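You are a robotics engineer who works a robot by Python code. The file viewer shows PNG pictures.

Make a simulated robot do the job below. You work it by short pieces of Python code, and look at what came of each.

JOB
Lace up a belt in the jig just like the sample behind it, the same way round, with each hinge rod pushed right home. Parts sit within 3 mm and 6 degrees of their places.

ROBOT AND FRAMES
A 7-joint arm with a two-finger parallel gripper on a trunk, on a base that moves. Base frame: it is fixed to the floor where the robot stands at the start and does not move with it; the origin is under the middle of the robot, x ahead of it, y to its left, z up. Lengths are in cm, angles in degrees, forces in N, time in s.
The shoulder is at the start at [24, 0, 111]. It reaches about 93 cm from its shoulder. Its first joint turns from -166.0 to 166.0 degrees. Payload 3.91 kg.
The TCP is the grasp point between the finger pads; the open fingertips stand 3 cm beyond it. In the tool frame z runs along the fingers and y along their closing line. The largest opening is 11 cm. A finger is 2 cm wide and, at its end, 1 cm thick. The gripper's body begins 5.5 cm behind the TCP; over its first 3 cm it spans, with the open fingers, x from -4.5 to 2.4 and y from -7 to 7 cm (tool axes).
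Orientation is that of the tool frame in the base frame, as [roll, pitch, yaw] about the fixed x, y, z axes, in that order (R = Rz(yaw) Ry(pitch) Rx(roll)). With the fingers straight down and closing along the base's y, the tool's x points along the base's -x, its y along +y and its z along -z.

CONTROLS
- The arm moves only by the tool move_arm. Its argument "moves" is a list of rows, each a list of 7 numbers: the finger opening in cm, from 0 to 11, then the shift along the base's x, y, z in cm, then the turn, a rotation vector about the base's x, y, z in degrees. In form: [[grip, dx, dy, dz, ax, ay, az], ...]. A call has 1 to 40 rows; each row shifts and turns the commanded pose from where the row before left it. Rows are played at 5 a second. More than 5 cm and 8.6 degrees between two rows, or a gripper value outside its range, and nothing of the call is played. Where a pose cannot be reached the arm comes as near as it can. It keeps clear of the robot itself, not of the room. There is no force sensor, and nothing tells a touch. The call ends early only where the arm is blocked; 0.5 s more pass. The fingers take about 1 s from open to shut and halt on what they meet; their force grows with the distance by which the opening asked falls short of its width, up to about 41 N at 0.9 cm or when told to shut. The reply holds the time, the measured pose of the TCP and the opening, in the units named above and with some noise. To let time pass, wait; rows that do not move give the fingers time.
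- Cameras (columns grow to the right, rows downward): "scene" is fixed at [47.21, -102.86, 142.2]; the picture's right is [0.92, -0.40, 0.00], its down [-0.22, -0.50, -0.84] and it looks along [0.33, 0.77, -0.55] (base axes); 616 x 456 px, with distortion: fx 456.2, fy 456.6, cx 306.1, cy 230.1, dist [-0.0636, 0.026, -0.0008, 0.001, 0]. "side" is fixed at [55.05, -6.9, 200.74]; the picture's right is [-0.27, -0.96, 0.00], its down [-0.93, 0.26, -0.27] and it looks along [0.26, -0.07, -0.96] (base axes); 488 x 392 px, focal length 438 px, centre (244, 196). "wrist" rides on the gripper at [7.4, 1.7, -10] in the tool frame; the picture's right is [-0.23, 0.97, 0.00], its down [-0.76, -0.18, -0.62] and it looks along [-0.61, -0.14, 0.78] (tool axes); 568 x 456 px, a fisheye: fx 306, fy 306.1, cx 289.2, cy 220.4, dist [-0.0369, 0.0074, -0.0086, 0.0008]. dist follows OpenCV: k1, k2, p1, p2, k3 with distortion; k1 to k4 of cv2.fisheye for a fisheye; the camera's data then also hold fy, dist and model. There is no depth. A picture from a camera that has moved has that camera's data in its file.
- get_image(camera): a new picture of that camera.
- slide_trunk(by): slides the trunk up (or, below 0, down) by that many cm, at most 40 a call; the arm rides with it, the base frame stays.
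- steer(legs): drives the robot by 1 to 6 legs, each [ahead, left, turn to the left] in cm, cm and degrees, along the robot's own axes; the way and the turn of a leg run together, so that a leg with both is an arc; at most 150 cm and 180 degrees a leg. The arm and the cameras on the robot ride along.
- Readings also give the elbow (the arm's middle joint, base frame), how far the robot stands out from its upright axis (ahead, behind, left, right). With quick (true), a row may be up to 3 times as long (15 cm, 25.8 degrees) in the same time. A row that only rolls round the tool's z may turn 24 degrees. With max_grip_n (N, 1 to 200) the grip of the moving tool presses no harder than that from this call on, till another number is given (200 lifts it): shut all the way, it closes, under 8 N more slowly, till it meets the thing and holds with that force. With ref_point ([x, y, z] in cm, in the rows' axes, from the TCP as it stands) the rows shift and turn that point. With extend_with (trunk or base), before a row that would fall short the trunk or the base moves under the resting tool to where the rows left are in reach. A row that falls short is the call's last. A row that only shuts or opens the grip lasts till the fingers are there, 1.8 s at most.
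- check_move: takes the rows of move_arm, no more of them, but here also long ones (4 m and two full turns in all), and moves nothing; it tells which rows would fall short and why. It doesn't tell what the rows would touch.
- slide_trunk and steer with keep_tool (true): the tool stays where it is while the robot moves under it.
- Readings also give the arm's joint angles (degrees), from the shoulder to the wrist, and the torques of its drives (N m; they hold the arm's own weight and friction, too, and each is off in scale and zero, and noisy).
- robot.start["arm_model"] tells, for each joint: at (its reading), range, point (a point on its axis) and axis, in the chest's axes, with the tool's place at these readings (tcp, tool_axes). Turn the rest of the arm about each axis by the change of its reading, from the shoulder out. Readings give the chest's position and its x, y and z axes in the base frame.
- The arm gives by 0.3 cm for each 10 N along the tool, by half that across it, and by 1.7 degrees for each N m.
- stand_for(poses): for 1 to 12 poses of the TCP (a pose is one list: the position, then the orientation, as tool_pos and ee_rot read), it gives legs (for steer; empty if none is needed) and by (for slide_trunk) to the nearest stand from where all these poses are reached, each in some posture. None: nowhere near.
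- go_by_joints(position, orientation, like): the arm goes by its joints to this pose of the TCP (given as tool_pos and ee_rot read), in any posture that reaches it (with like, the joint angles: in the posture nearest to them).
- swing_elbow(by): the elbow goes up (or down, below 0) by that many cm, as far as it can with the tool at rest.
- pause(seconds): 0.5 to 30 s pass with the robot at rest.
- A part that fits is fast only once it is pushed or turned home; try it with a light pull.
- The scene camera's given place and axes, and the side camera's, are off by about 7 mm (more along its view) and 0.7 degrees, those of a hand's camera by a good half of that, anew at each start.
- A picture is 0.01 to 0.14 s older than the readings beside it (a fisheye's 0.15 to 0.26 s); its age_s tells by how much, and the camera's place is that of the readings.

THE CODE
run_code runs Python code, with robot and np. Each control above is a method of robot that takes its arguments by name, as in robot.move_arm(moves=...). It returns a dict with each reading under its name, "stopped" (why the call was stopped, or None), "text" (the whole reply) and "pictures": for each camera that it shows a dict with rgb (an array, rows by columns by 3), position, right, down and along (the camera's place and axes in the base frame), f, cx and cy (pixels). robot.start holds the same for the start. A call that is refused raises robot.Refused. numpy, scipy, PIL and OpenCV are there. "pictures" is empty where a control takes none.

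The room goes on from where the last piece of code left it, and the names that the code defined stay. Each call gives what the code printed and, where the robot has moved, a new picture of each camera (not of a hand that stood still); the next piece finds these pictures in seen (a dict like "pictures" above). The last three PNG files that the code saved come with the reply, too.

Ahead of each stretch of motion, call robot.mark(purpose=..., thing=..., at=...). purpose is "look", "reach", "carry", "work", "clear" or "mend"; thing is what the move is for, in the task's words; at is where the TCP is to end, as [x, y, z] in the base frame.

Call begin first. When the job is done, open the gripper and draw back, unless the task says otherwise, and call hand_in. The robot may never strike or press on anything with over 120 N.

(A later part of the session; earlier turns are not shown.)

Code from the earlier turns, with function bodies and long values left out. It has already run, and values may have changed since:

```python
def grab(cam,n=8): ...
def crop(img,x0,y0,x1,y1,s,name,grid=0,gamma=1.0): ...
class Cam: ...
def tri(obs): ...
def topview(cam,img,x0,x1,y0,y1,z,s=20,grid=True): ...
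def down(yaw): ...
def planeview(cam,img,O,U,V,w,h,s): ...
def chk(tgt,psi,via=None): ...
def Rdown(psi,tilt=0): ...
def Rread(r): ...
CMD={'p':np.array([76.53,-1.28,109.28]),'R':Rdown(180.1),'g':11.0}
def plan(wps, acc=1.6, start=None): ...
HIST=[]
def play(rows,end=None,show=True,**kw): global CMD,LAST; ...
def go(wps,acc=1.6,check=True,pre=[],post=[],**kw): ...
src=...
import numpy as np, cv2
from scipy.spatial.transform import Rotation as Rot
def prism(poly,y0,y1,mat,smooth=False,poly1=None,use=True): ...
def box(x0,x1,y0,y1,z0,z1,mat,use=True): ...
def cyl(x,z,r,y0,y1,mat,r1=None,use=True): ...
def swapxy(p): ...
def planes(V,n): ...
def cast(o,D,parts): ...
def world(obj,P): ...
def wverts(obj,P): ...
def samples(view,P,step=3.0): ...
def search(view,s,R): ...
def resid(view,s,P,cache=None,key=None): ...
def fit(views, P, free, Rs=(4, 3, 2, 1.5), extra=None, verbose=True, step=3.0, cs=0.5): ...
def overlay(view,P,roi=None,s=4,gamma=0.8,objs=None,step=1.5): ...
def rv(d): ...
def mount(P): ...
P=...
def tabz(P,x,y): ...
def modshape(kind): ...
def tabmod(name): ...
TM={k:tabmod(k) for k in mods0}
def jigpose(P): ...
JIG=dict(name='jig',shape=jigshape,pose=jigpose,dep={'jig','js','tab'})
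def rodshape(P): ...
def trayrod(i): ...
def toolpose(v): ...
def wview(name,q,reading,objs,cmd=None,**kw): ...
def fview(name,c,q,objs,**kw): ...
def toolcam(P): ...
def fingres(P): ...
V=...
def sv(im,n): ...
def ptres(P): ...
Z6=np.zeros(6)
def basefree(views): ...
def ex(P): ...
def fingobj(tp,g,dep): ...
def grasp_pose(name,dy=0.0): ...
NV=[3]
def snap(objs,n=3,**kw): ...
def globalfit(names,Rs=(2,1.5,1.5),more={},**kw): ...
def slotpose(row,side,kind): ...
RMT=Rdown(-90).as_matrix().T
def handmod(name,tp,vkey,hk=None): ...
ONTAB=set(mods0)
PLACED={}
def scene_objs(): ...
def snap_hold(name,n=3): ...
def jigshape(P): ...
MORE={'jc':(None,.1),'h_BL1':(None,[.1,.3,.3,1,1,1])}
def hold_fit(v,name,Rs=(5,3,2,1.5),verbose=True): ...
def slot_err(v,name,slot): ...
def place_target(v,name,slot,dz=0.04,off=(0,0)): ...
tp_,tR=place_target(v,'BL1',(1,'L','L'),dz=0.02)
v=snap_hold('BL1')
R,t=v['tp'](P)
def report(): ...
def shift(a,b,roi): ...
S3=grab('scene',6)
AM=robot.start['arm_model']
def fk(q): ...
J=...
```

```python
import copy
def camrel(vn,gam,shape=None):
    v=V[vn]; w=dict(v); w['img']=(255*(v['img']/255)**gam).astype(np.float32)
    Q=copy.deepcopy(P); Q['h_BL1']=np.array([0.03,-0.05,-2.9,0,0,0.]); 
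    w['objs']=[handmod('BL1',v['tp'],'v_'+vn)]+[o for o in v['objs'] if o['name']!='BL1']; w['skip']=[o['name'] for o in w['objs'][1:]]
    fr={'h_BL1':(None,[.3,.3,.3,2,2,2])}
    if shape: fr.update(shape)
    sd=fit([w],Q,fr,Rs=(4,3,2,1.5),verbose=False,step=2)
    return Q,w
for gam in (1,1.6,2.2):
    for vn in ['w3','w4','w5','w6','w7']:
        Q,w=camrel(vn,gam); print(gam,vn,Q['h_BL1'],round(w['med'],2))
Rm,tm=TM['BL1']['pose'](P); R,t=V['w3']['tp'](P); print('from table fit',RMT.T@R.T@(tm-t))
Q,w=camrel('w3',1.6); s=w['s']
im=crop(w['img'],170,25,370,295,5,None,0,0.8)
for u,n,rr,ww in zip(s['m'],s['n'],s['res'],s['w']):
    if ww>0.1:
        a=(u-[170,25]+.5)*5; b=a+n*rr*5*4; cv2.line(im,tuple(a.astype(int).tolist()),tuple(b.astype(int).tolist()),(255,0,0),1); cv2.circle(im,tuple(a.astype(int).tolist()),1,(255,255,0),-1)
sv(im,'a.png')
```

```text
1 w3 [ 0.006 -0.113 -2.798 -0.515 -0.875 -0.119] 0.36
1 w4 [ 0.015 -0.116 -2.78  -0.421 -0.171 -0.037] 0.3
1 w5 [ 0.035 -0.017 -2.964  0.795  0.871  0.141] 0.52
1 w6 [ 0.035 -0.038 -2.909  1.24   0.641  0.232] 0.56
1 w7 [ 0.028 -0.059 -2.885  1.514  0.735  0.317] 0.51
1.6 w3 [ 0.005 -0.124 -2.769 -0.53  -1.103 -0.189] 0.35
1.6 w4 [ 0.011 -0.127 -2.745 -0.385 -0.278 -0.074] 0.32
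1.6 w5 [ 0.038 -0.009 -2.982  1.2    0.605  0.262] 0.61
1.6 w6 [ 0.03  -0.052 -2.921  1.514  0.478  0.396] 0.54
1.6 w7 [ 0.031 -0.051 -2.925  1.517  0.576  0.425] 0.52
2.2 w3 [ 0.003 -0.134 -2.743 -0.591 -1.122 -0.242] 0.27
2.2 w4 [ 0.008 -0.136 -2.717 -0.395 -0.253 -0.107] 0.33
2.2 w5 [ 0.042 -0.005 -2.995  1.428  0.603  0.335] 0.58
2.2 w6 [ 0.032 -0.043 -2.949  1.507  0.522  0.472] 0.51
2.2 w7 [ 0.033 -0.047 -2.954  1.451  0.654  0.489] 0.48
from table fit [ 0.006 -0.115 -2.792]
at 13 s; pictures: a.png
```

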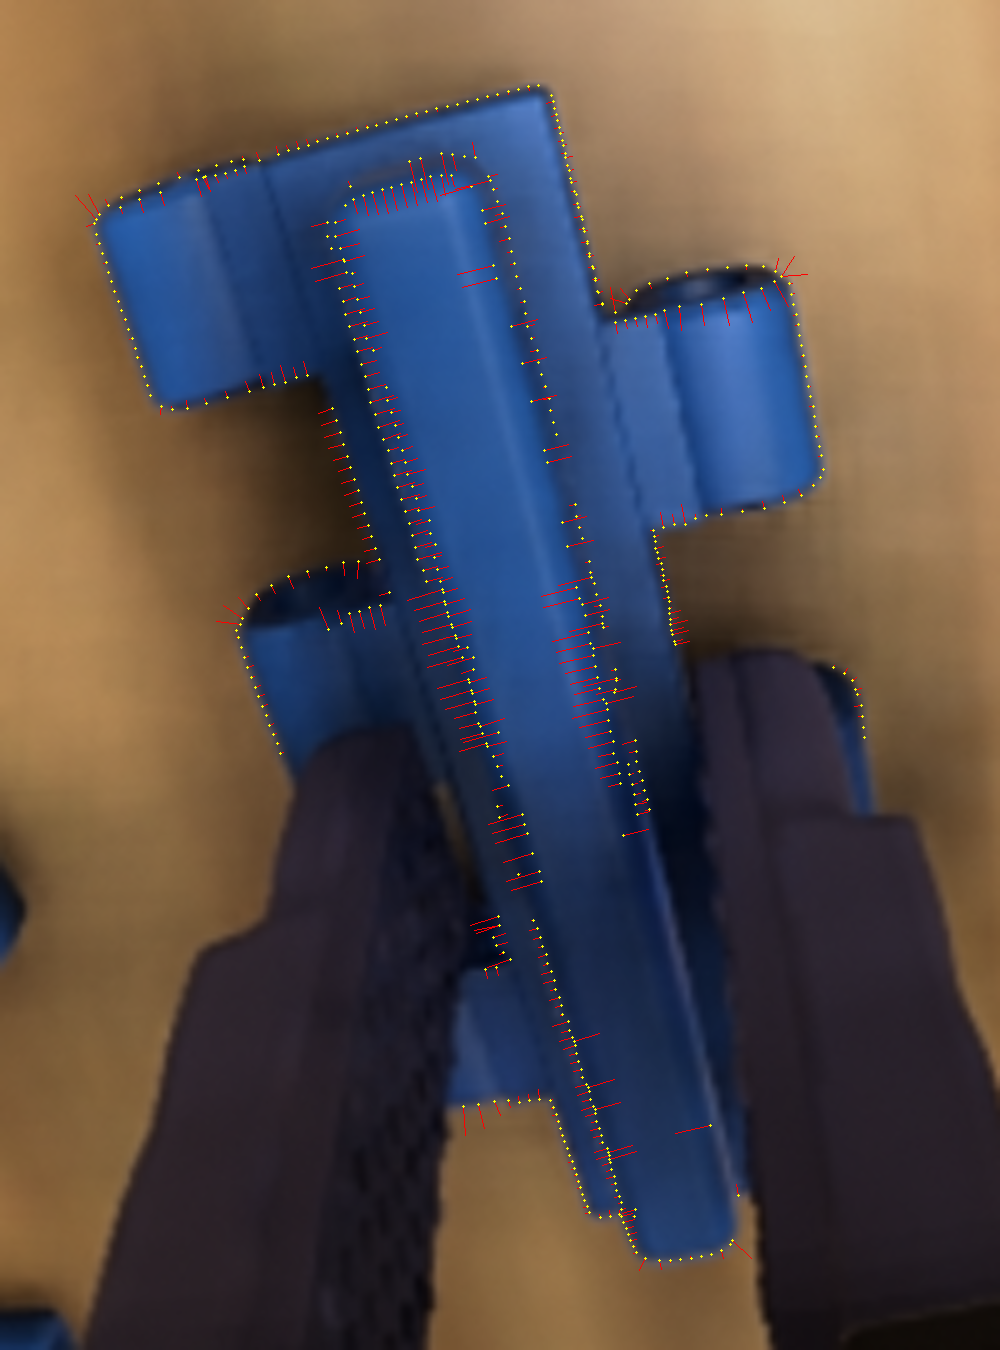

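```python
src=src.replace("    return dict(oi=S[ok,0]","""    bl=(ma[1]=='blue').astype(float)-(ma[2]=='blue'); dirc=np.where((bl!=0)[:,None],bl[:,None]*np.array([-.75,0,.75]),dirc)
    ye=(ma[1]=='yel').astype(float)-(ma[2]=='yel'); ye*=(bl==0); dirc=np.where((ye!=0)[:,None],ye[:,None]*np.array([.4,.4,-.8]),dirc)
    return dict(oi=S[ok,0]""").replace("view.get('noinner',['white','yel'])","view.get('noinner',['white','yel','blue'])")
open('eng.py','w').write(src); exec(src)
for vn in ['w3','w4','w5','w6','w7']:
    Q,w=camrel(vn,1); print(vn,Q['h_BL1'],round(w['med'],2))
GV=['w0','w1','w2','w3','w5','w6','w7','sc0','si0']
sd=globalfit(GV,(2.5,2,1.5,1.5),MORE)
for k in ['mount','fing','tab','jig','ms','mb','mw','js','jc','h_BL1']: print(k,P[k])
for vn in ['w3','w4','w5','w6','w7']:
    Q,w=camrel(vn,1); print(vn,Q['h_BL1'],round(w['med'],2))
Rm,tm=TM['BL1']['pose'](P); R,t=V['w3']['tp'](P); print('from table fit',RMT.T@R.T@(tm-t))
print(slot_err(V['w7'],'BL1',(1,'L','L'))); report()
```

```text
w3 [ 0.01  -0.096 -2.808 -0.228 -0.599 -0.025] 0.15
w4 [ 0.016 -0.096 -2.799 -0.228 -0.708 -0.014] 0.15
w5 [ 0.015 -0.088 -2.817 -0.149 -0.324  0.019] 0.18
w6 [ 0.018 -0.087 -2.803 -0.043 -0.485  0.011] 0.15
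w7 [ 0.018 -0.087 -2.799 -0.064 -0.392  0.027] 0.15
R 1.5 w0:810/0.33 w1:1257/0.22 w2:477/0.20 w3:396/0.19 w5:1333/0.15 w6:1261/0.14 w7:1225/0.15 sc0:611/0.15 si0:638/0.22
R 1.5 w0:823/0.31 w1:1320/0.22 w2:477/0.21 w3:396/0.20 w5:1328/0.14 w6:1272/0.14 w7:1252/0.15 sc0:614/0.15 si0:638/0.21
mount [-0.486 -0.081  0.304 -0.511 -0.072 -0.602]
fing [0.975 2.042 0.051]
tab [82.829  0.016  0.004]
jig [ 83.422 -18.164  85.758  -0.68 ]
ms [0.692 0.872 1.137 0.632 0.    0.115 0.    2.    2.   ]
mb [0.551 1.797 0.506]
mw [0.261 4.191 0.436]
js [ 0.968  1.167  0.733  7.979  4.    15.443 -7.974  8.055  9.373  1.784 -8.009 -8.959  0.668  1.842]
jc [0.46  0.453 0.674 0.472 0.588]
h_BL1 [ 0.013 -0.101 -2.824 -0.14  -0.247 -0.065]
w3 [ 0.008 -0.109 -2.827 -0.449 -0.654 -0.157] 0.14
w4 [ 0.011 -0.109 -2.821 -0.428 -0.795 -0.115] 0.14
w5 [ 0.011 -0.101 -2.841 -0.369 -0.344 -0.097] 0.16
w6 [ 0.014 -0.099 -2.818 -0.204 -0.482 -0.098] 0.13
w7 [ 0.015 -0.1   -2.817 -0.235 -0.423 -0.084] 0.13
from table fit [ 0.01  -0.106 -2.842]
(array([ 0.017, -0.178,  0.215]), array([-0.15 , -0.386, -0.098]))
w2 vis [ 0.01 -0.16  0.15] [-0.01  0.23 -0.31] | pic [-0.01 -0.14  0.09] [-0.04  0.26 -0.4 ] | read [ 0.06 -0.13 -0.02] [-0.01  0.2  -0.3 ]
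w3 vis [-0.04  0.17  0.01] [0.03 0.14 0.13] | pic [-0.05  0.16 -0.  ] [-0.01  0.16  0.24] | read [-0.13  0.19  0.07] [-0.    0.1   0.13]
w4 vis [-0.08  0.19  0.  ] [-0.    0.13  0.18] | pic [-0.05  0.17 -0.03] [-0.01  0.16  0.23] | read [-0.12  0.2   0.04] [-0.    0.1   0.13]
w5 vis [ 0.    0.19 -0.04] [ 0.03 -0.05 -0.12] | pic [-0.03  0.2   0.03] [-0.02 -0.06 -0.2 ] | read [ 0.07  0.14 -0.02] [ 0.1  -0.1  -0.15]
w6 vis [0.08 0.02 0.02] [ 0.07 -0.01 -0.1 ] | pic [ 0.15  0.12 -0.02] [ 0.04  0.04 -0.08] | read [-0.03 -0.05  0.08] [ 0.1  -0.   -0.15]
w7 vis [ 0.11 -0.11  0.04] [-0.01 -0.15 -0.06] | pic [ 0.04 -0.01  0.03] [-0.06 -0.08 -0.05] | read [ 0.09 -0.02  0.05] [-0.   -0.3   0.05]
at 13 s; pictures: none, as the robot has not moved
```

```python
v=V['w7']
tp_,tR=place_target(v,'BL1',(1,'L','L'),dz=0.03); print(tp_-CMD['p'])
r=go([dict(p=tp_)],check=False)
v=snap_hold('BL1'); hold_fit(v,'BL1',(3,2,1.5)); print(P['h_BL1'],slot_err(v,'BL1',(1,'L','L')))
def fkerr(h):
    r=h['r']; tcp,Rt,J,_=fk(r['joint angles']); Rc=rv([0,0,CH['yaw']])
    return (CH['p']+Rc@tcp-h['cmd']['p']).round(2),np.degrees(Rot.from_matrix(Rc@Rt@h['cmd']['R'].inv().as_matrix()).as_rotvec()).round(2)
CH={'p':np.array([35.79,8.11,110.70]),'yaw':0.1}
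def viserr(v):
    R,t=v['tp'](P); c=v['cmd']; return (t-c['p']).round(2),np.degrees((Rot.from_matrix(R)*c['R'].inv()).as_rotvec()).round(2)
print(viserr(v),fkerr(HIST[-1]))
```

```text
[-0.014  0.178 -0.185]
t 13.0 rows 1 cmd [ 71.322 -15.782  89.262] err [0.148 0.002 0.238] rot [-0.001 -0.1    0.05 ] grip 1.06 stopped None J [-21.8, 106.9, 99.1, 133.2, 83.6, 72.0, -18.2] Tq [0.19, 12.47, -5.95, 1.04, -0.42, 0.14, 0.0]
R 1.5 w8:1648/0.14
[ 0.014 -0.1   -2.822 -0.187 -0.031  0.005] (array([ 0.007, -0.026,  0.104]), array([-0.205, -0.223,  0.075]))
(array([ 0.11, -0.14,  0.11]), array([-0.02, -0.2 ,  0.04])) (array([ 0.11, -0.06,  0.11]), array([-0.03, -0.13, -0.1 ]))
at 13 s; pictures: scene, wrist, side
```

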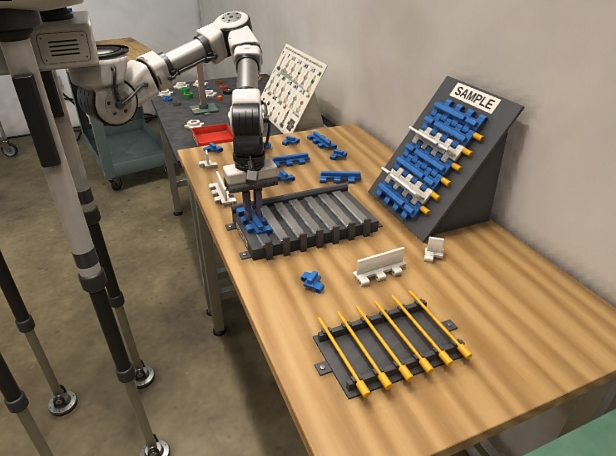

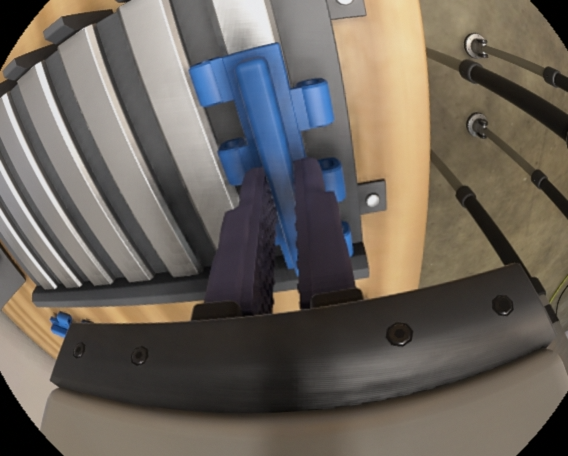

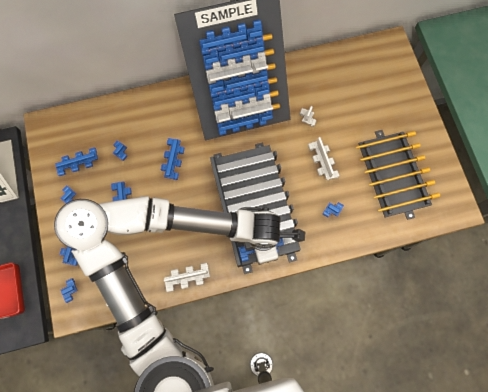

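```python
SEAT=0.11; ZT=95.3
def jigmod(name,slot):
    f,dep=modshape(name[:2]); k='j_'+name
    def pose(P):
        R,t=slotpose(*slot); d=P[k]; return R@rv(d[3:]),t+R@(d[:3]+[0,0,SEAT])
    return dict(name=name,shape=f,pose=pose,dep=dep|{k,'jig','js','tab'},slot=slot)
def vfree(v,s=.15): return {'v_'+v['name']:(Z6,[s]*6)}
def release(name,slot,v):
    e,er=slot_err(v,name,slot); P['j_'+name]=np.array([e[0],e[1],0,0,0,er[2]])
    robot.mark(purpose='clear',thing=LABEL(name),at=[float(x) for x in CMD['p']])
    play([[2.4,0,0,0,0,0,0]],show=False); PLACED[name]=jigmod(name,slot)
    w=snap(scene_objs()); fr=vfree(w); fr['j_'+name]=(None,[.1,.1,.1,1,1,.5])
    for k in PLACED:
        if k!=name: fr['j_'+k]=(None,[.05,.05,0,0,0,.3])
    fit([w],P,fr,Rs=(3,2,1.5)); print('rests',name,P['j_'+name]); return w
def LABEL(n): return ('long' if n[1]=='L' else 'short')+(' blue' if n[0]=='B' else ' white flighted')+' belt module'
def reach(name,zt=ZT,via=[],dy=0):
    gp,gR=grasp_pose(name,dy); p=CMD['p']
    robot.mark(purpose='reach',thing=LABEL(name),at=[float(x) for x in gp])
    go([dict(p=[p[0],p[1],zt-1],r=3)]+via+[dict(p=[gp[0],gp[1],min(zt-1,gp[2]+7)],R=gR,r=4),dict(p=gp+[0,0,1.5],thru=True),dict(p=gp,v=1.2)])
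    v=snap(scene_objs()); fr=vfree(v,.1); fr['t_'+name]=(None,[.15,.15,2]); fit([v],P,fr,Rs=(5,3,2,1.5))
    h=relpose(v,TM[name]); print('before closing',h); return v,h
def relpose(v,obj):
    Rm,tm=obj['pose'](P); R,t=v['tp'](P); A=(R@RMT).T
    return np.r_[A@(tm-t),np.degrees(Rot.from_matrix(A@Rm).as_rotvec())]
H0={}
def close(name):
    play([[0,0,0,0,0,0,0]],show=False)
    v=snap(scene_objs()); prev=V['w%d'%(NV[0]-2)]; Rq,tq=prev['tp'](P)
    P['v_'+v['name']]=np.r_[tq-v['p0'],np.degrees(Rot.from_matrix(Rq@v['R0'].T).as_rotvec())]
    fr={'v_'+v['name']:(None,[.02]*6),'t_'+name:(None,[.3,.3,3])}; fit([v],P,fr,Rs=(5,3,2,1.5))
    H0[name]=relpose(v,TM[name]); P['h_'+name]=H0[name].copy(); ONTAB.discard(name); print('grip',LAST['gripper_width'],'in hand',H0[name]); return v
def hold_fit(v,name,Rs=(4,3,2,1.5),verbose=True):
    fr=vfree(v); fr['h_'+name]=(H0[name],[.04,.05,.03,.4,.3,.4])
    for k in PLACED: fr['j_'+k]=(None,[.03,.03,0,0,0,.2])
    return fit([v],P,fr,Rs=Rs,verbose=verbose)
def carry(name,slot,zt=ZT,via=[],hov=1.85):
    Rs_,ts=slotpose(*slot); h=P['h_'+name]; Rp=Rdown(P['jig'][3]-90-h[5]); tgt=ts+[0,0,SEAT]-Rp.as_matrix()@RMT@h[:3]; p=CMD['p']
    robot.mark(purpose='carry',thing=LABEL(name),at=[float(x) for x in tgt])
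    go([dict(p=[p[0],p[1],zt-0.8],r=3)]+via+[dict(p=[tgt[0],tgt[1],zt],R=Rp,r=1.8),dict(p=tgt+[0,0,hov],v=1.3)])
    return look(name,slot)
def look(name,slot):
    v=snap_hold(name); hold_fit(v,name); e,er=slot_err(v,name,slot); print('  in hand',P['h_'+name],'slot err',e-[0,0,SEAT],er,'vis',*viserr(v),'fk',*fkerr(HIST[-1])); return v
def lower(name,slot,v,dz=0.03,off=(0,0)):
    tp_,tR=place_target(v,name,slot,dz=SEAT+dz,off=off); d=CMD['p'][2]-tp_[2]
    if d>1: go([dict(p=tp_+[0,0,d-0.35],R=tR,r=0.2,v=0.7),dict(p=tp_,v=0.6)],acc=0.8)
    else: go([dict(p=tp_,R=tR)],check=False)
    return look(name,slot)
w=release('BL1',(1,'L','L'),v)
v,h=reach('BS1')
sv(overlay(v,P,(120,60,440,320),4),'a.png')
```

```text
R 1.5 w9:1595/0.14
rests BL1 [ 0.004  0.076 -0.008 -0.273 -0.203  0.07 ]
t 16.7 rows 12 cmd [87.853  7.521 86.477] err [ 0.157 -0.031  0.213] rot [-0.099 -0.013  0.026] grip 2.37 stopped None J [-57.1, 100.3, 102.2, 119.6, 86.8, 74.4, 21.7] Tq [-0.1, 15.49, -9.09, -0.07, 0.09, 0.04, -0.14]
R 1.5 w10:342/0.31
before closing [-0.075 -0.02  -3.047  0.04  -0.076 -0.167]
at 17 s; pictures: scene, wrist, side, a.png
```

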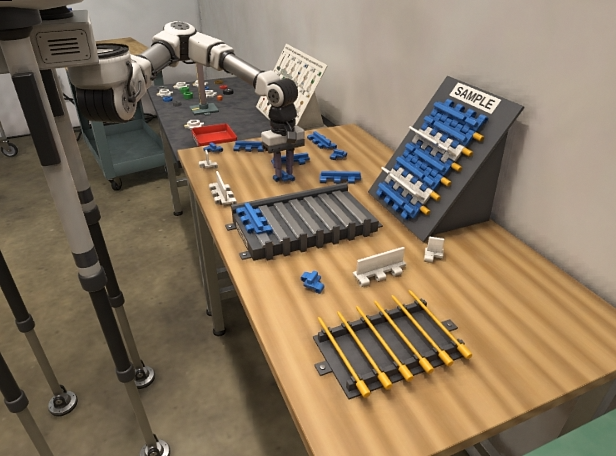

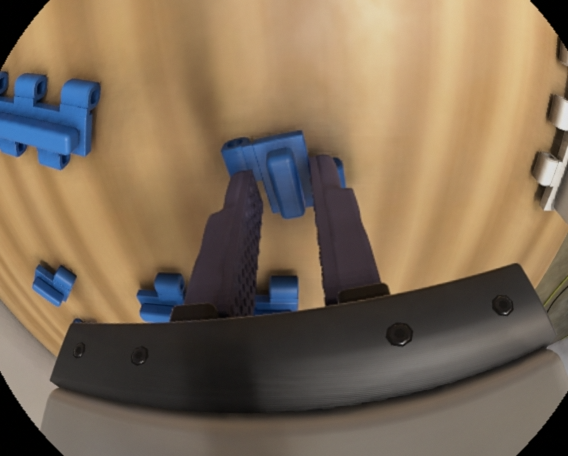

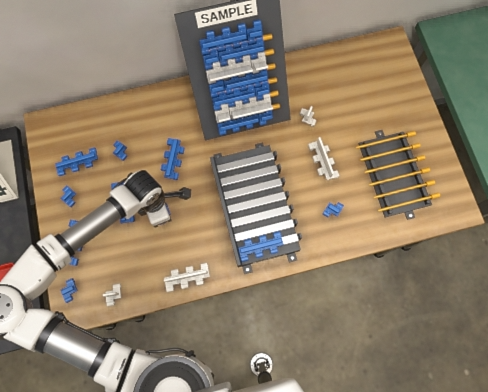

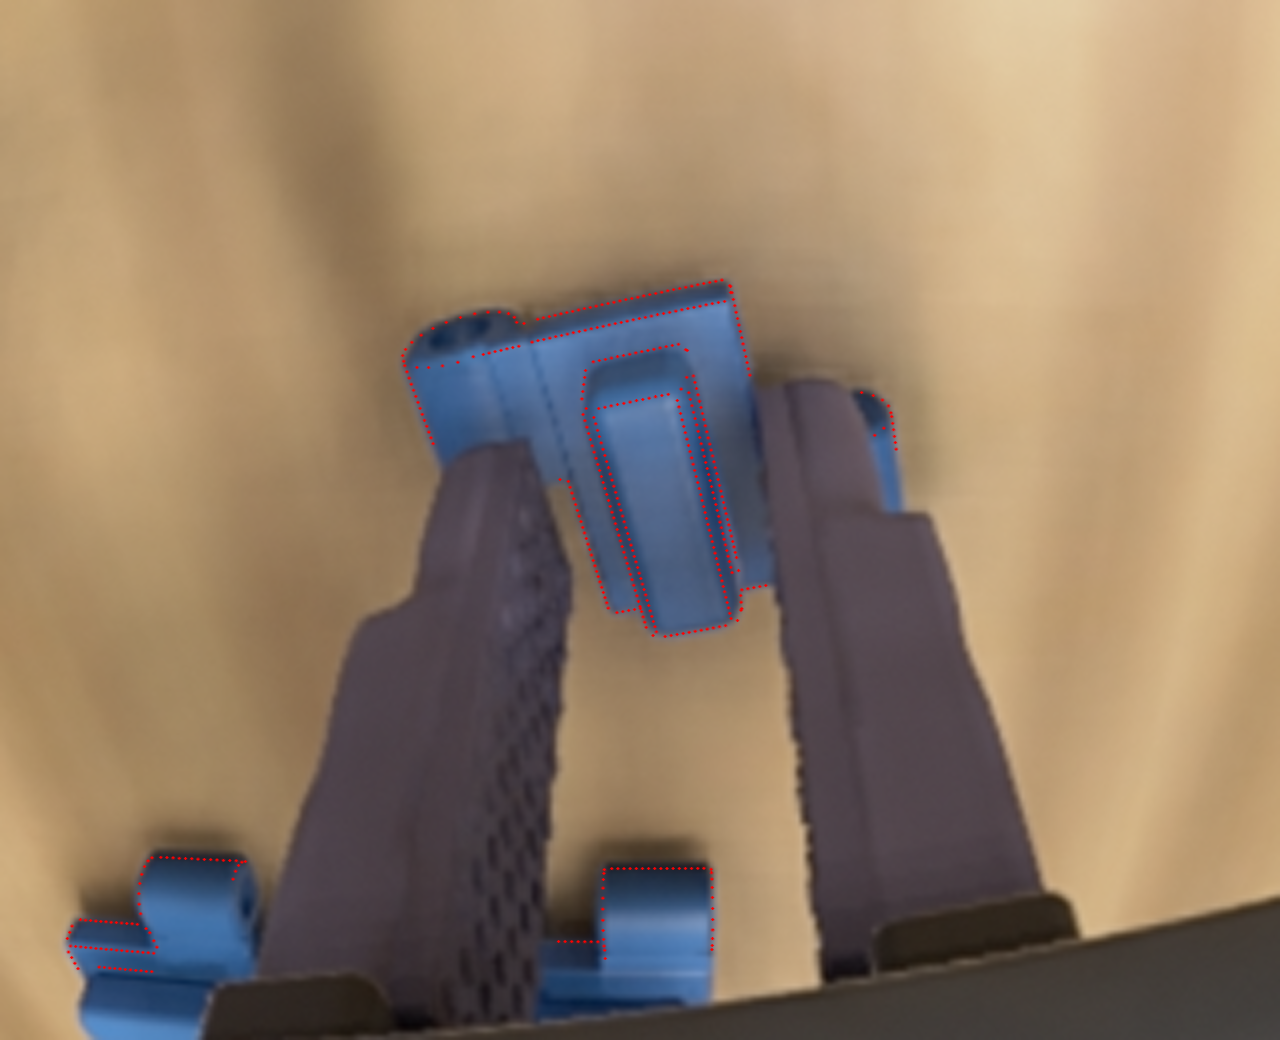

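```python
vg=close('BS1'); slot=(1,'R','S')
v=carry('BS1',slot)
sv(overlay(v,P,(0,0,440,330),4),'a.png'); sv(overlay(w,P,(0,0,440,330),3),'b.png')
```

```text
R 1.5 w11:327/0.32
grip 1.07 in hand [ 0.017 -0.025 -3.064  0.041 -0.068  0.306]
t 21.0 rows 15 cmd [ 71.336 -23.973  91.472] err [-0.086  0.033 -0.002] rot [ 0.3   -0.005 -0.014] grip 1.07 stopped None J [-8.3, 107.4, 98.3, 121.9, 79.0, 74.2, -19.7] Tq [-0.16, 13.92, -8.42, -1.83, 0.19, 0.13, -0.07]
R 1.5 w12:1161/0.17
  in hand [ 0.011 -0.027 -3.065  0.043 -0.056  0.261] slot err [-0.065  0.117  1.771] [ 0.221 -0.137 -0.033] vis [-0.06  0.11 -0.08] [ 0.18 -0.09  0.01] fk [ 0.01 -0.01 -0.26] [0.2  0.08 0.02]
at 21 s; pictures: scene, wrist, side, a.png, b.png
```

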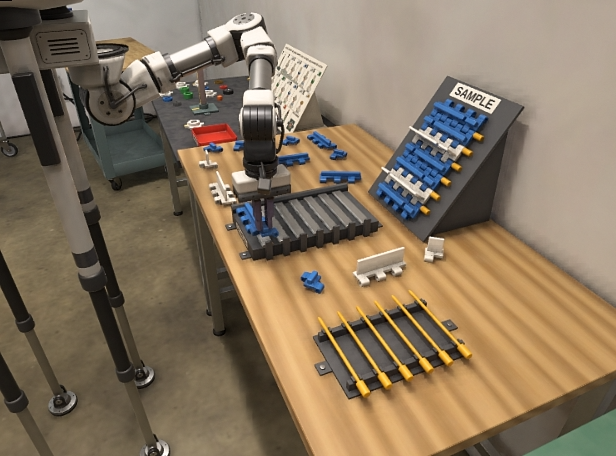

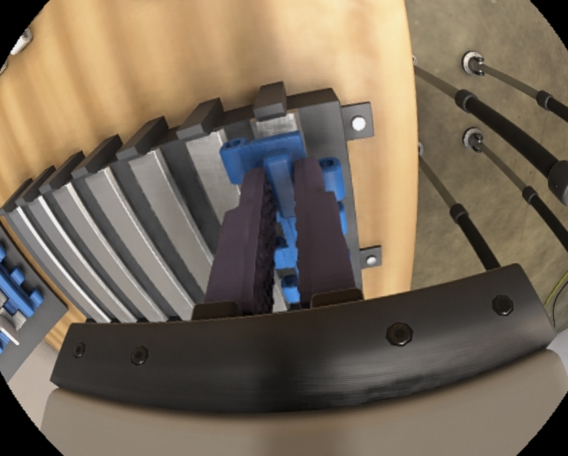

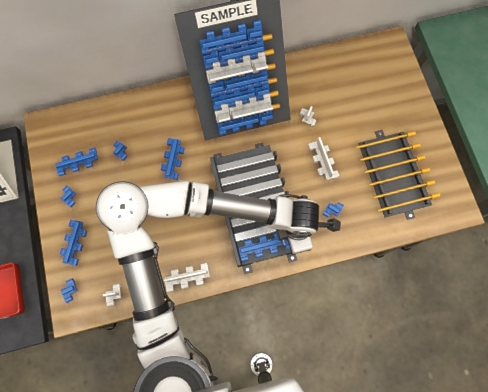

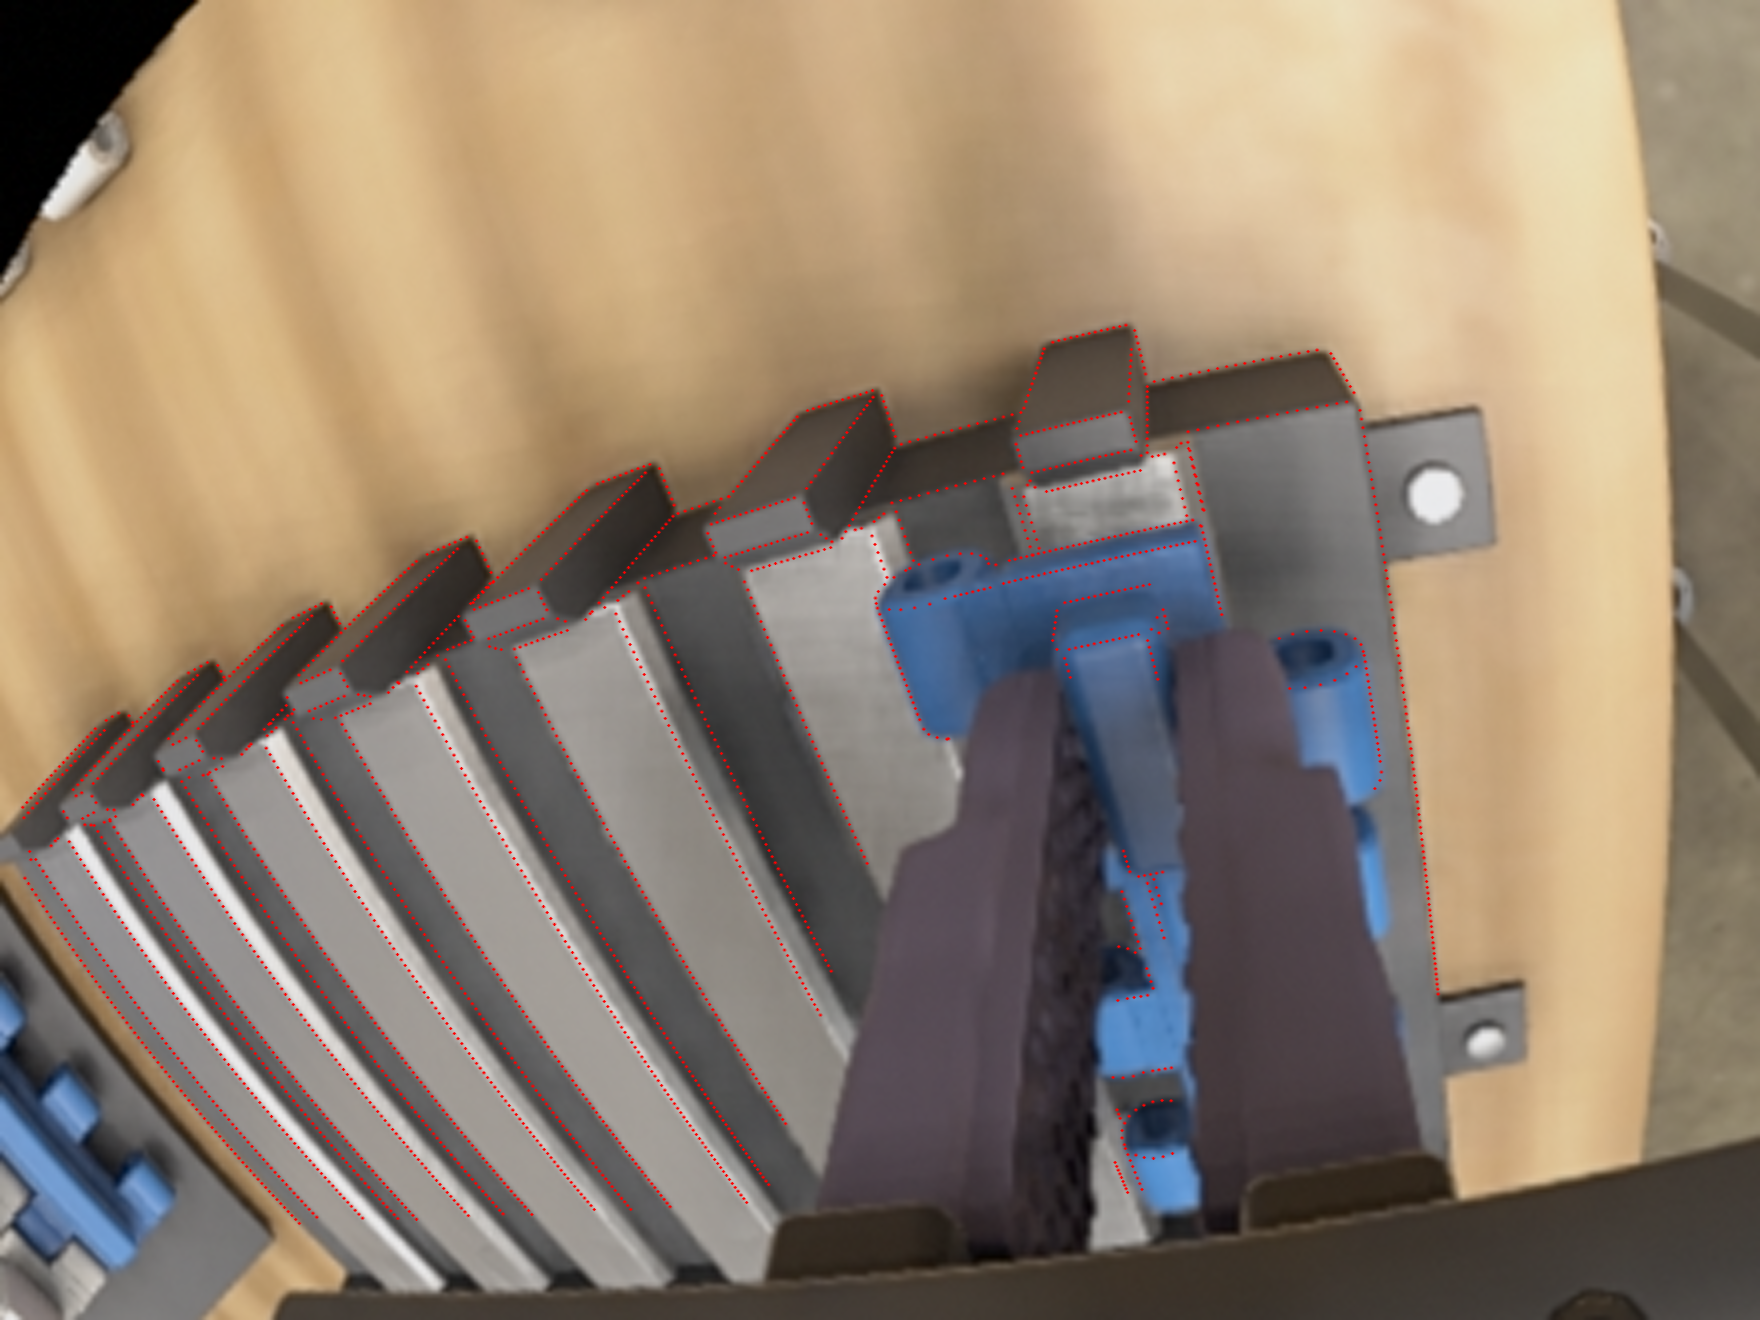

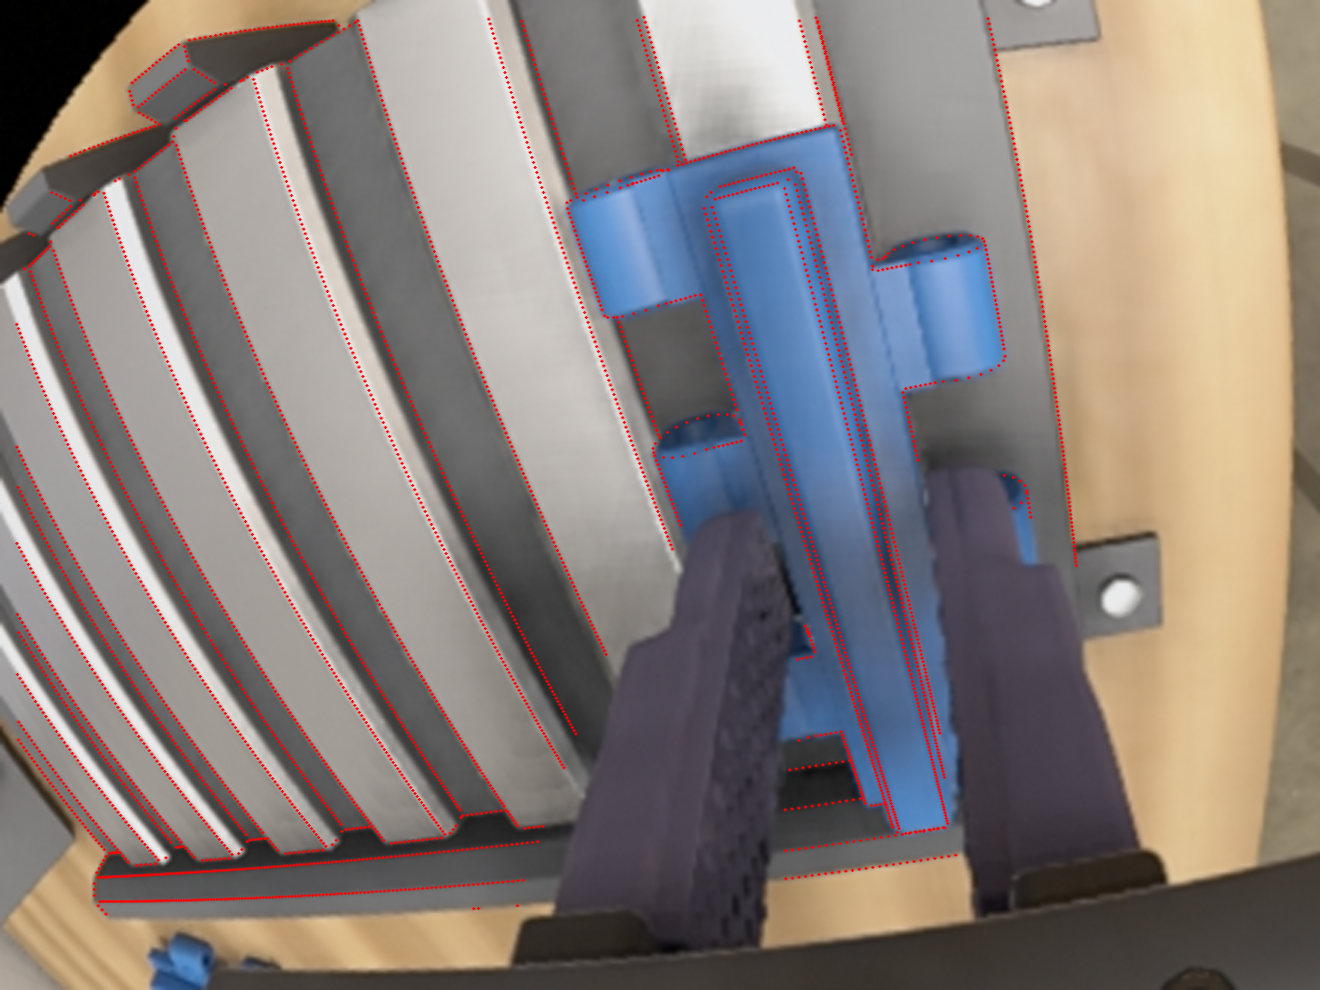

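```python
print([h['r']['chest position'] for h in HIST[-5:]])
def jigshape(P):
    a,b,h,hl,pt,bx,yr,fi,fo,ft,si,so,sx,st=P['js']; c,fcy,fcz,scy,scz=P['jc']; z0=P['tab'][0]-P['jig'][2]
    parts=[box(-bx,bx,yr,fi,z0,0,'dark'),swapxy(prism([(fi,z0),(fo,z0),(fo,ft),(fi+fcy,ft),(fi,ft-fcz)],-bx,bx,'dark'))]
    for i in range(7):
        x=(i-3)*pt; parts.append(prism([(x-b,0),(x+b,0),(x+a,h-.001),(x-a,h-.001)],-hl,hl,'dark',use=False))
        parts.append(prism([(x-a+.3,h-.2),(x+a-.3,h-.2),(x+a,h),(x-a,h)],-hl,hl,'dark'))
        parts.append(swapxy(prism([(so,z0),(si,z0),(si,st-scz),(si-scy,st),(so,st)],x-sx,x+sx,'dark')))
    return parts
JIG['shape']=jigshape; P['js'][1]=1.35
GV=['w0','w1','w2','w3','w5','w8','w9','w10','w12','sc0','si0']
P['t_BS1_old']=P['t_BS1'].copy()
V['w10']['skip']=['BS1']
MORE={'jc':(None,.1),'h_BL1':(None,[.1,.3,.3,1,1,1]),'j_BL1':(None,[.1,.1,.1,.3,.3,.3]),'h_BS1':(H0['BS1'],[.04,.05,.05,.4,.3,.4]),'js':(None,[.2,0,.2,.2,0]+[.2]*9)}
sd=globalfit(GV,(2.5,2,1.5,1.5),MORE)
for k in ['mount','fing','tab','jig','ms','mb','mw','js','jc','h_BL1','j_BL1','h_BS1']: print(k,P[k])
print(slot_err(V['w8'],'BL1',(1,'L','L')),slot_err(V['w12'],'BS1',slot)); report()
sv(overlay(V['w12'],P,(100,60,400,260),6,0.7),'a.png')
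```

```text
[[35.87, 8.12, 110.73], [35.86, 8.14, 110.72], [35.84, 8.15, 110.96], [35.84, 8.15, 110.96], [35.84, 8.15, 110.96]]
R 1.5 w0:661/0.23 w1:1128/0.19 w2:477/0.23 w3:399/0.20 w5:986/0.14 w8:969/0.16 w9:933/0.16 w10:216/0.33 w12:697/0.13 sc0:611/0.15 si0:637/0.21
R 1.5 w0:668/0.23 w1:1154/0.19 w2:477/0.22 w3:400/0.21 w5:983/0.14 w8:971/0.16 w9:934/0.16 w10:214/0.31 w12:694/0.13 sc0:613/0.15 si0:635/0.22
mount [-0.485 -0.077  0.303 -0.495 -0.075 -0.606]
fing [0.975 2.04  0.051]
tab [82.875 -0.035  0.021]
jig [ 83.444 -18.162  85.8    -0.718]
ms [0.691 0.874 1.135 0.639 0.    0.118 0.    2.    2.   ]
mb [0.548 1.805 0.507]
mw [0.263 4.186 0.43 ]
js [ 0.966  1.35   0.711  7.975  4.    15.448 -7.957  8.054  9.374  1.771 -8.033 -8.961  0.678  1.821]
jc [0.46  0.452 0.677 0.46  0.663]
h_BL1 [ 0.012 -0.103 -2.829 -0.283 -0.225 -0.053]
j_BL1 [-0.001  0.088 -0.03  -0.274 -0.211  0.053]
h_BS1 [ 0.011 -0.028 -3.063  0.041 -0.059  0.277]
(array([-0.001, -0.014,  0.08 ]), array([-0.287, -0.39 ,  0.007])) (array([-0.072,  0.123,  1.874]), array([ 0.262, -0.103, -0.023]))
w2 vis [ 0.01 -0.15  0.18] [-0.01  0.23 -0.3 ] | pic [-0.01 -0.14  0.09] [-0.04  0.26 -0.4 ] | read [ 0.06 -0.13 -0.02] [-0.01  0.2  -0.3 ]
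w3 vis [-0.03  0.18  0.05] [0.02 0.14 0.13] | pic [-0.05  0.16 -0.  ] [-0.01  0.16  0.24] | read [-0.13  0.19  0.07] [-0.    0.1   0.13]
w4 vis [-0.08  0.19  0.  ] [-0.    0.13  0.18] | pic [-0.05  0.17 -0.03] [-0.01  0.16  0.23] | read [-0.12  0.2   0.04] [-0.    0.1   0.13]
w5 vis [ 0.02  0.19 -0.02] [ 0.05 -0.05 -0.15] | pic [-0.03  0.2   0.03] [-0.02 -0.06 -0.2 ] | read [ 0.07  0.14 -0.02] [ 0.1  -0.1  -0.15]
w6 vis [0.08 0.02 0.02] [ 0.07 -0.01 -0.1 ] | pic [ 0.15  0.12 -0.02] [ 0.04  0.04 -0.08] | read [-0.03 -0.05  0.08] [ 0.1  -0.   -0.15]
w7 vis [ 0.11 -0.11  0.04] [-0.01 -0.15 -0.06] | pic [ 0.04 -0.01  0.03] [-0.06 -0.08 -0.05] | read [ 0.09 -0.02  0.05] [-0.   -0.3   0.05]
w8 vis [ 0.13 -0.13  0.14] [ 0.   -0.14 -0.01] | pic [ 0.07 -0.01  0.07] [ 0.03 -0.1  -0.05] | read [0.15 0.   0.24] [-0.   -0.1   0.05]
w9 vis [0.16 0.01 0.11] [ 0.02 -0.22  0.01] | pic [0.08 0.02 0.03] [ 0.01 -0.2  -0.02] | read [0.16 0.03 0.2 ] [ 0.1  -0.2  -0.05]
w10 vis [0.07 0.02 0.15] [-0.08  0.06  0.02] | pic [0.05 0.15 0.21] [-0.04  0.01  0.08] | read [ 0.16 -0.03  0.21] [-0.1  -0.01  0.03]
w11 vis [0.09 0.   0.11] [-0.05  0.06 -0.02] | pic [0.06 0.16 0.18] [-0.04 -0.03  0.08] | read [ 0.17 -0.02  0.18] [-0.1  -0.01  0.03]
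w12 vis [-0.05  0.11 -0.04] [ 0.23 -0.03 -0.03] | pic [-0.01  0.08  0.08] [ 0.18 -0.02 -0.03] | read [-0.09  0.03 -0.  ] [ 0.3  -0.01 -0.01]
at 21 s; pictures: a.png
```

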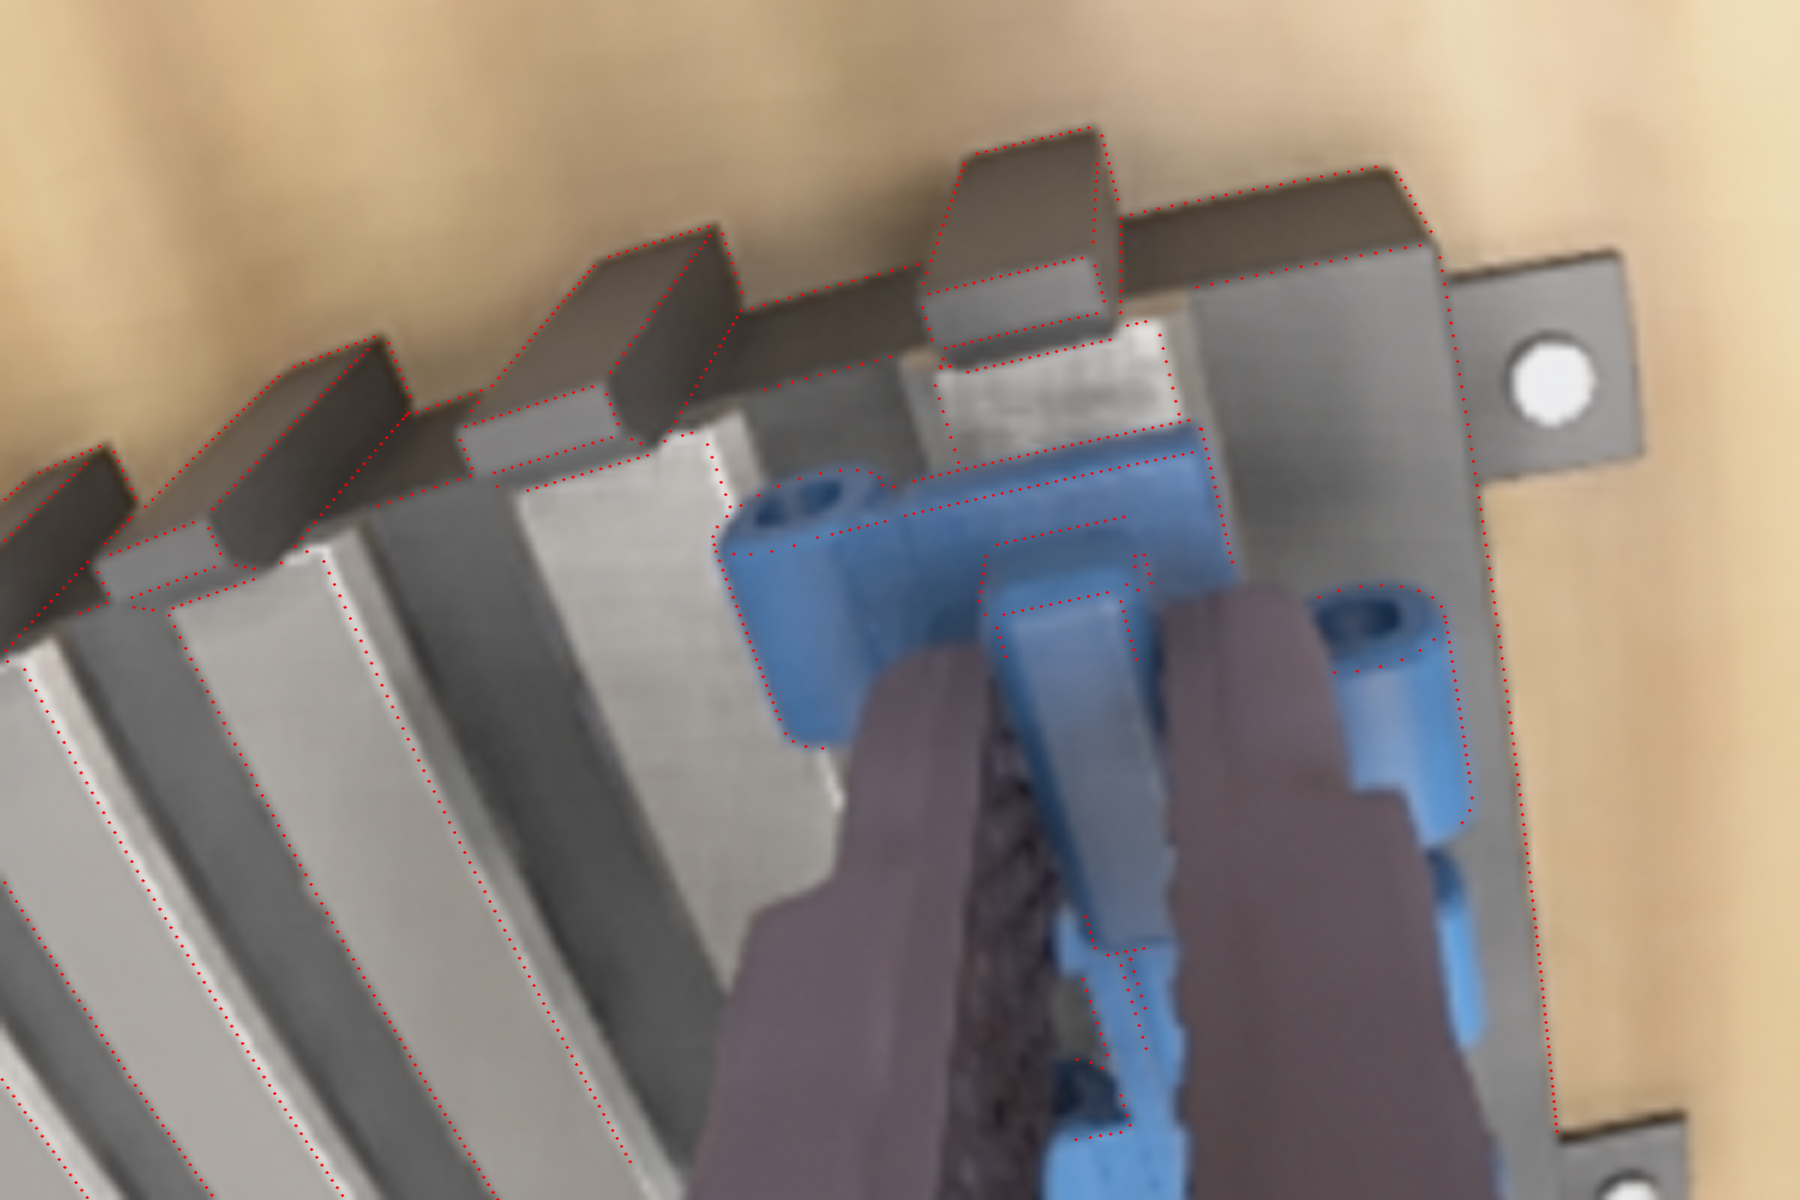

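```python
SEAT=0.08; P['j_BL1'][2:5]=0
v=lower('BS1',slot,V['w12'],dz=0.06)
```

```text
t 22.1 rows 4 cmd [ 71.405 -24.096  89.738] err [ 0.005 -0.174  0.162] rot [ 0.402  0.093 -0.014] grip 1.07 stopped None J [-7.5, 106.2, 100.5, 121.6, 81.1, 73.1, -20.2] Tq [0.22, 14.4, -8.82, -1.87, 0.2, 0.09, -0.04]
R 1.5 w13:888/0.14
  in hand [ 0.012 -0.028 -3.066  0.05  -0.056  0.26 ] slot err [ 0.035 -0.05   0.295] [ 0.315 -0.162 -0.013] vis [-0.02  0.06  0.2 ] [ 0.27 -0.09 -0.  ] fk [ 0.06  0.01 -0.23] [0.29 0.01 0.05]
at 22 s; pictures: scene, wrist, side
```

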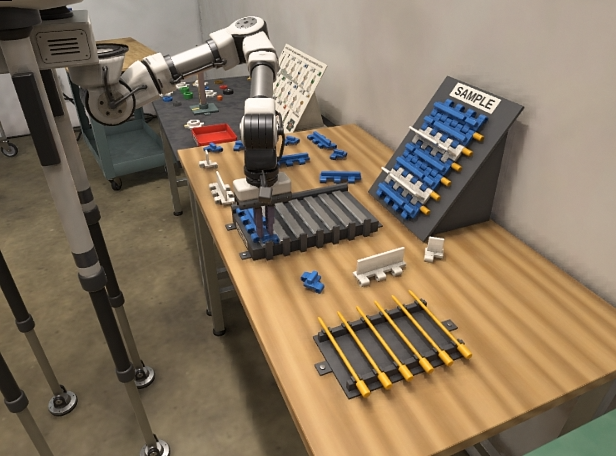

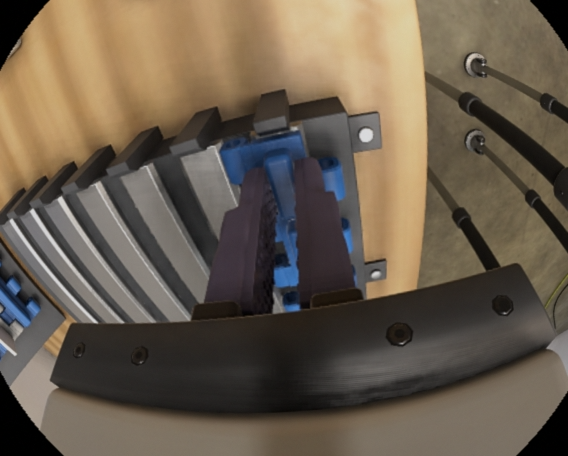

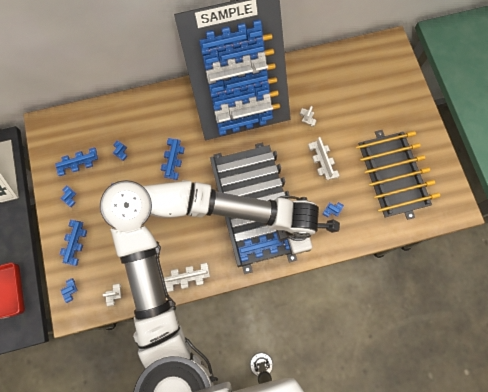

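```python
print([h['r']['chest position'] for h in HIST[-3:]],LAST['trunk travel left (down, up)'])
v=lower('BS1',slot,v,dz=0.05); print(LAST['chest position'])
e,er=slot_err(v,'BS1',slot)
if abs(e[0])<0.12 and abs(e[1])<0.12 and e[2]-SEAT<0.2:
    w=release('BS1',slot,v)
    v,h=reach('BL2')
    sv(overlay(v,P,(120,20,440,320),3),'a.png')
```

```text
[[35.84, 8.15, 110.96], [35.84, 8.15, 110.96], [35.84, 8.14, 110.96]] [-62.5, 5.7]
t 22.7 rows 1 cmd [ 71.371 -24.045  89.493] err [-0.011  0.005  0.207] rot [ 0.198 -0.103 -0.014] grip 1.07 stopped None J [-7.7, 106.1, 100.6, 121.9, 81.5, 72.8, -20.4] Tq [-0.36, 13.32, -6.91, -0.85, -0.07, 0.2, -0.05]
R 1.5 w14:863/0.13
  in hand [ 0.012 -0.028 -3.064  0.052 -0.061  0.278] slot err [ 0.055 -0.028 -0.012] [ 0.162 -0.258 -0.021] vis [0.03 0.04 0.13] [ 0.12 -0.18 -0.03] fk [ 0.07  0.02 -0.11] [ 0.03 -0.06  0.07]
[35.83, 8.15, 110.97]
R 1.5 w15:817/0.12
rests BS1 [ 0.036 -0.005  0.004  0.013  0.016 -0.037]
t 27.4 rows 17 cmd [93.959 17.639 86.528] err [ 0.111 -0.089  0.192] rot [-0.072  0.308 -0.361] grip 2.35 stopped None J [-61.4, 101.2, 104.4, 105.2, 82.5, 73.5, -35.8] Tq [0.11, 17.86, -9.12, -0.74, 0.27, 0.1, -0.11]
R 1.5 w16:366/0.27
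before closing [ 0.108  0.097 -3.034 -0.274 -0.015  0.19 ]
at 27 s; pictures: scene, wrist, side, a.png
```

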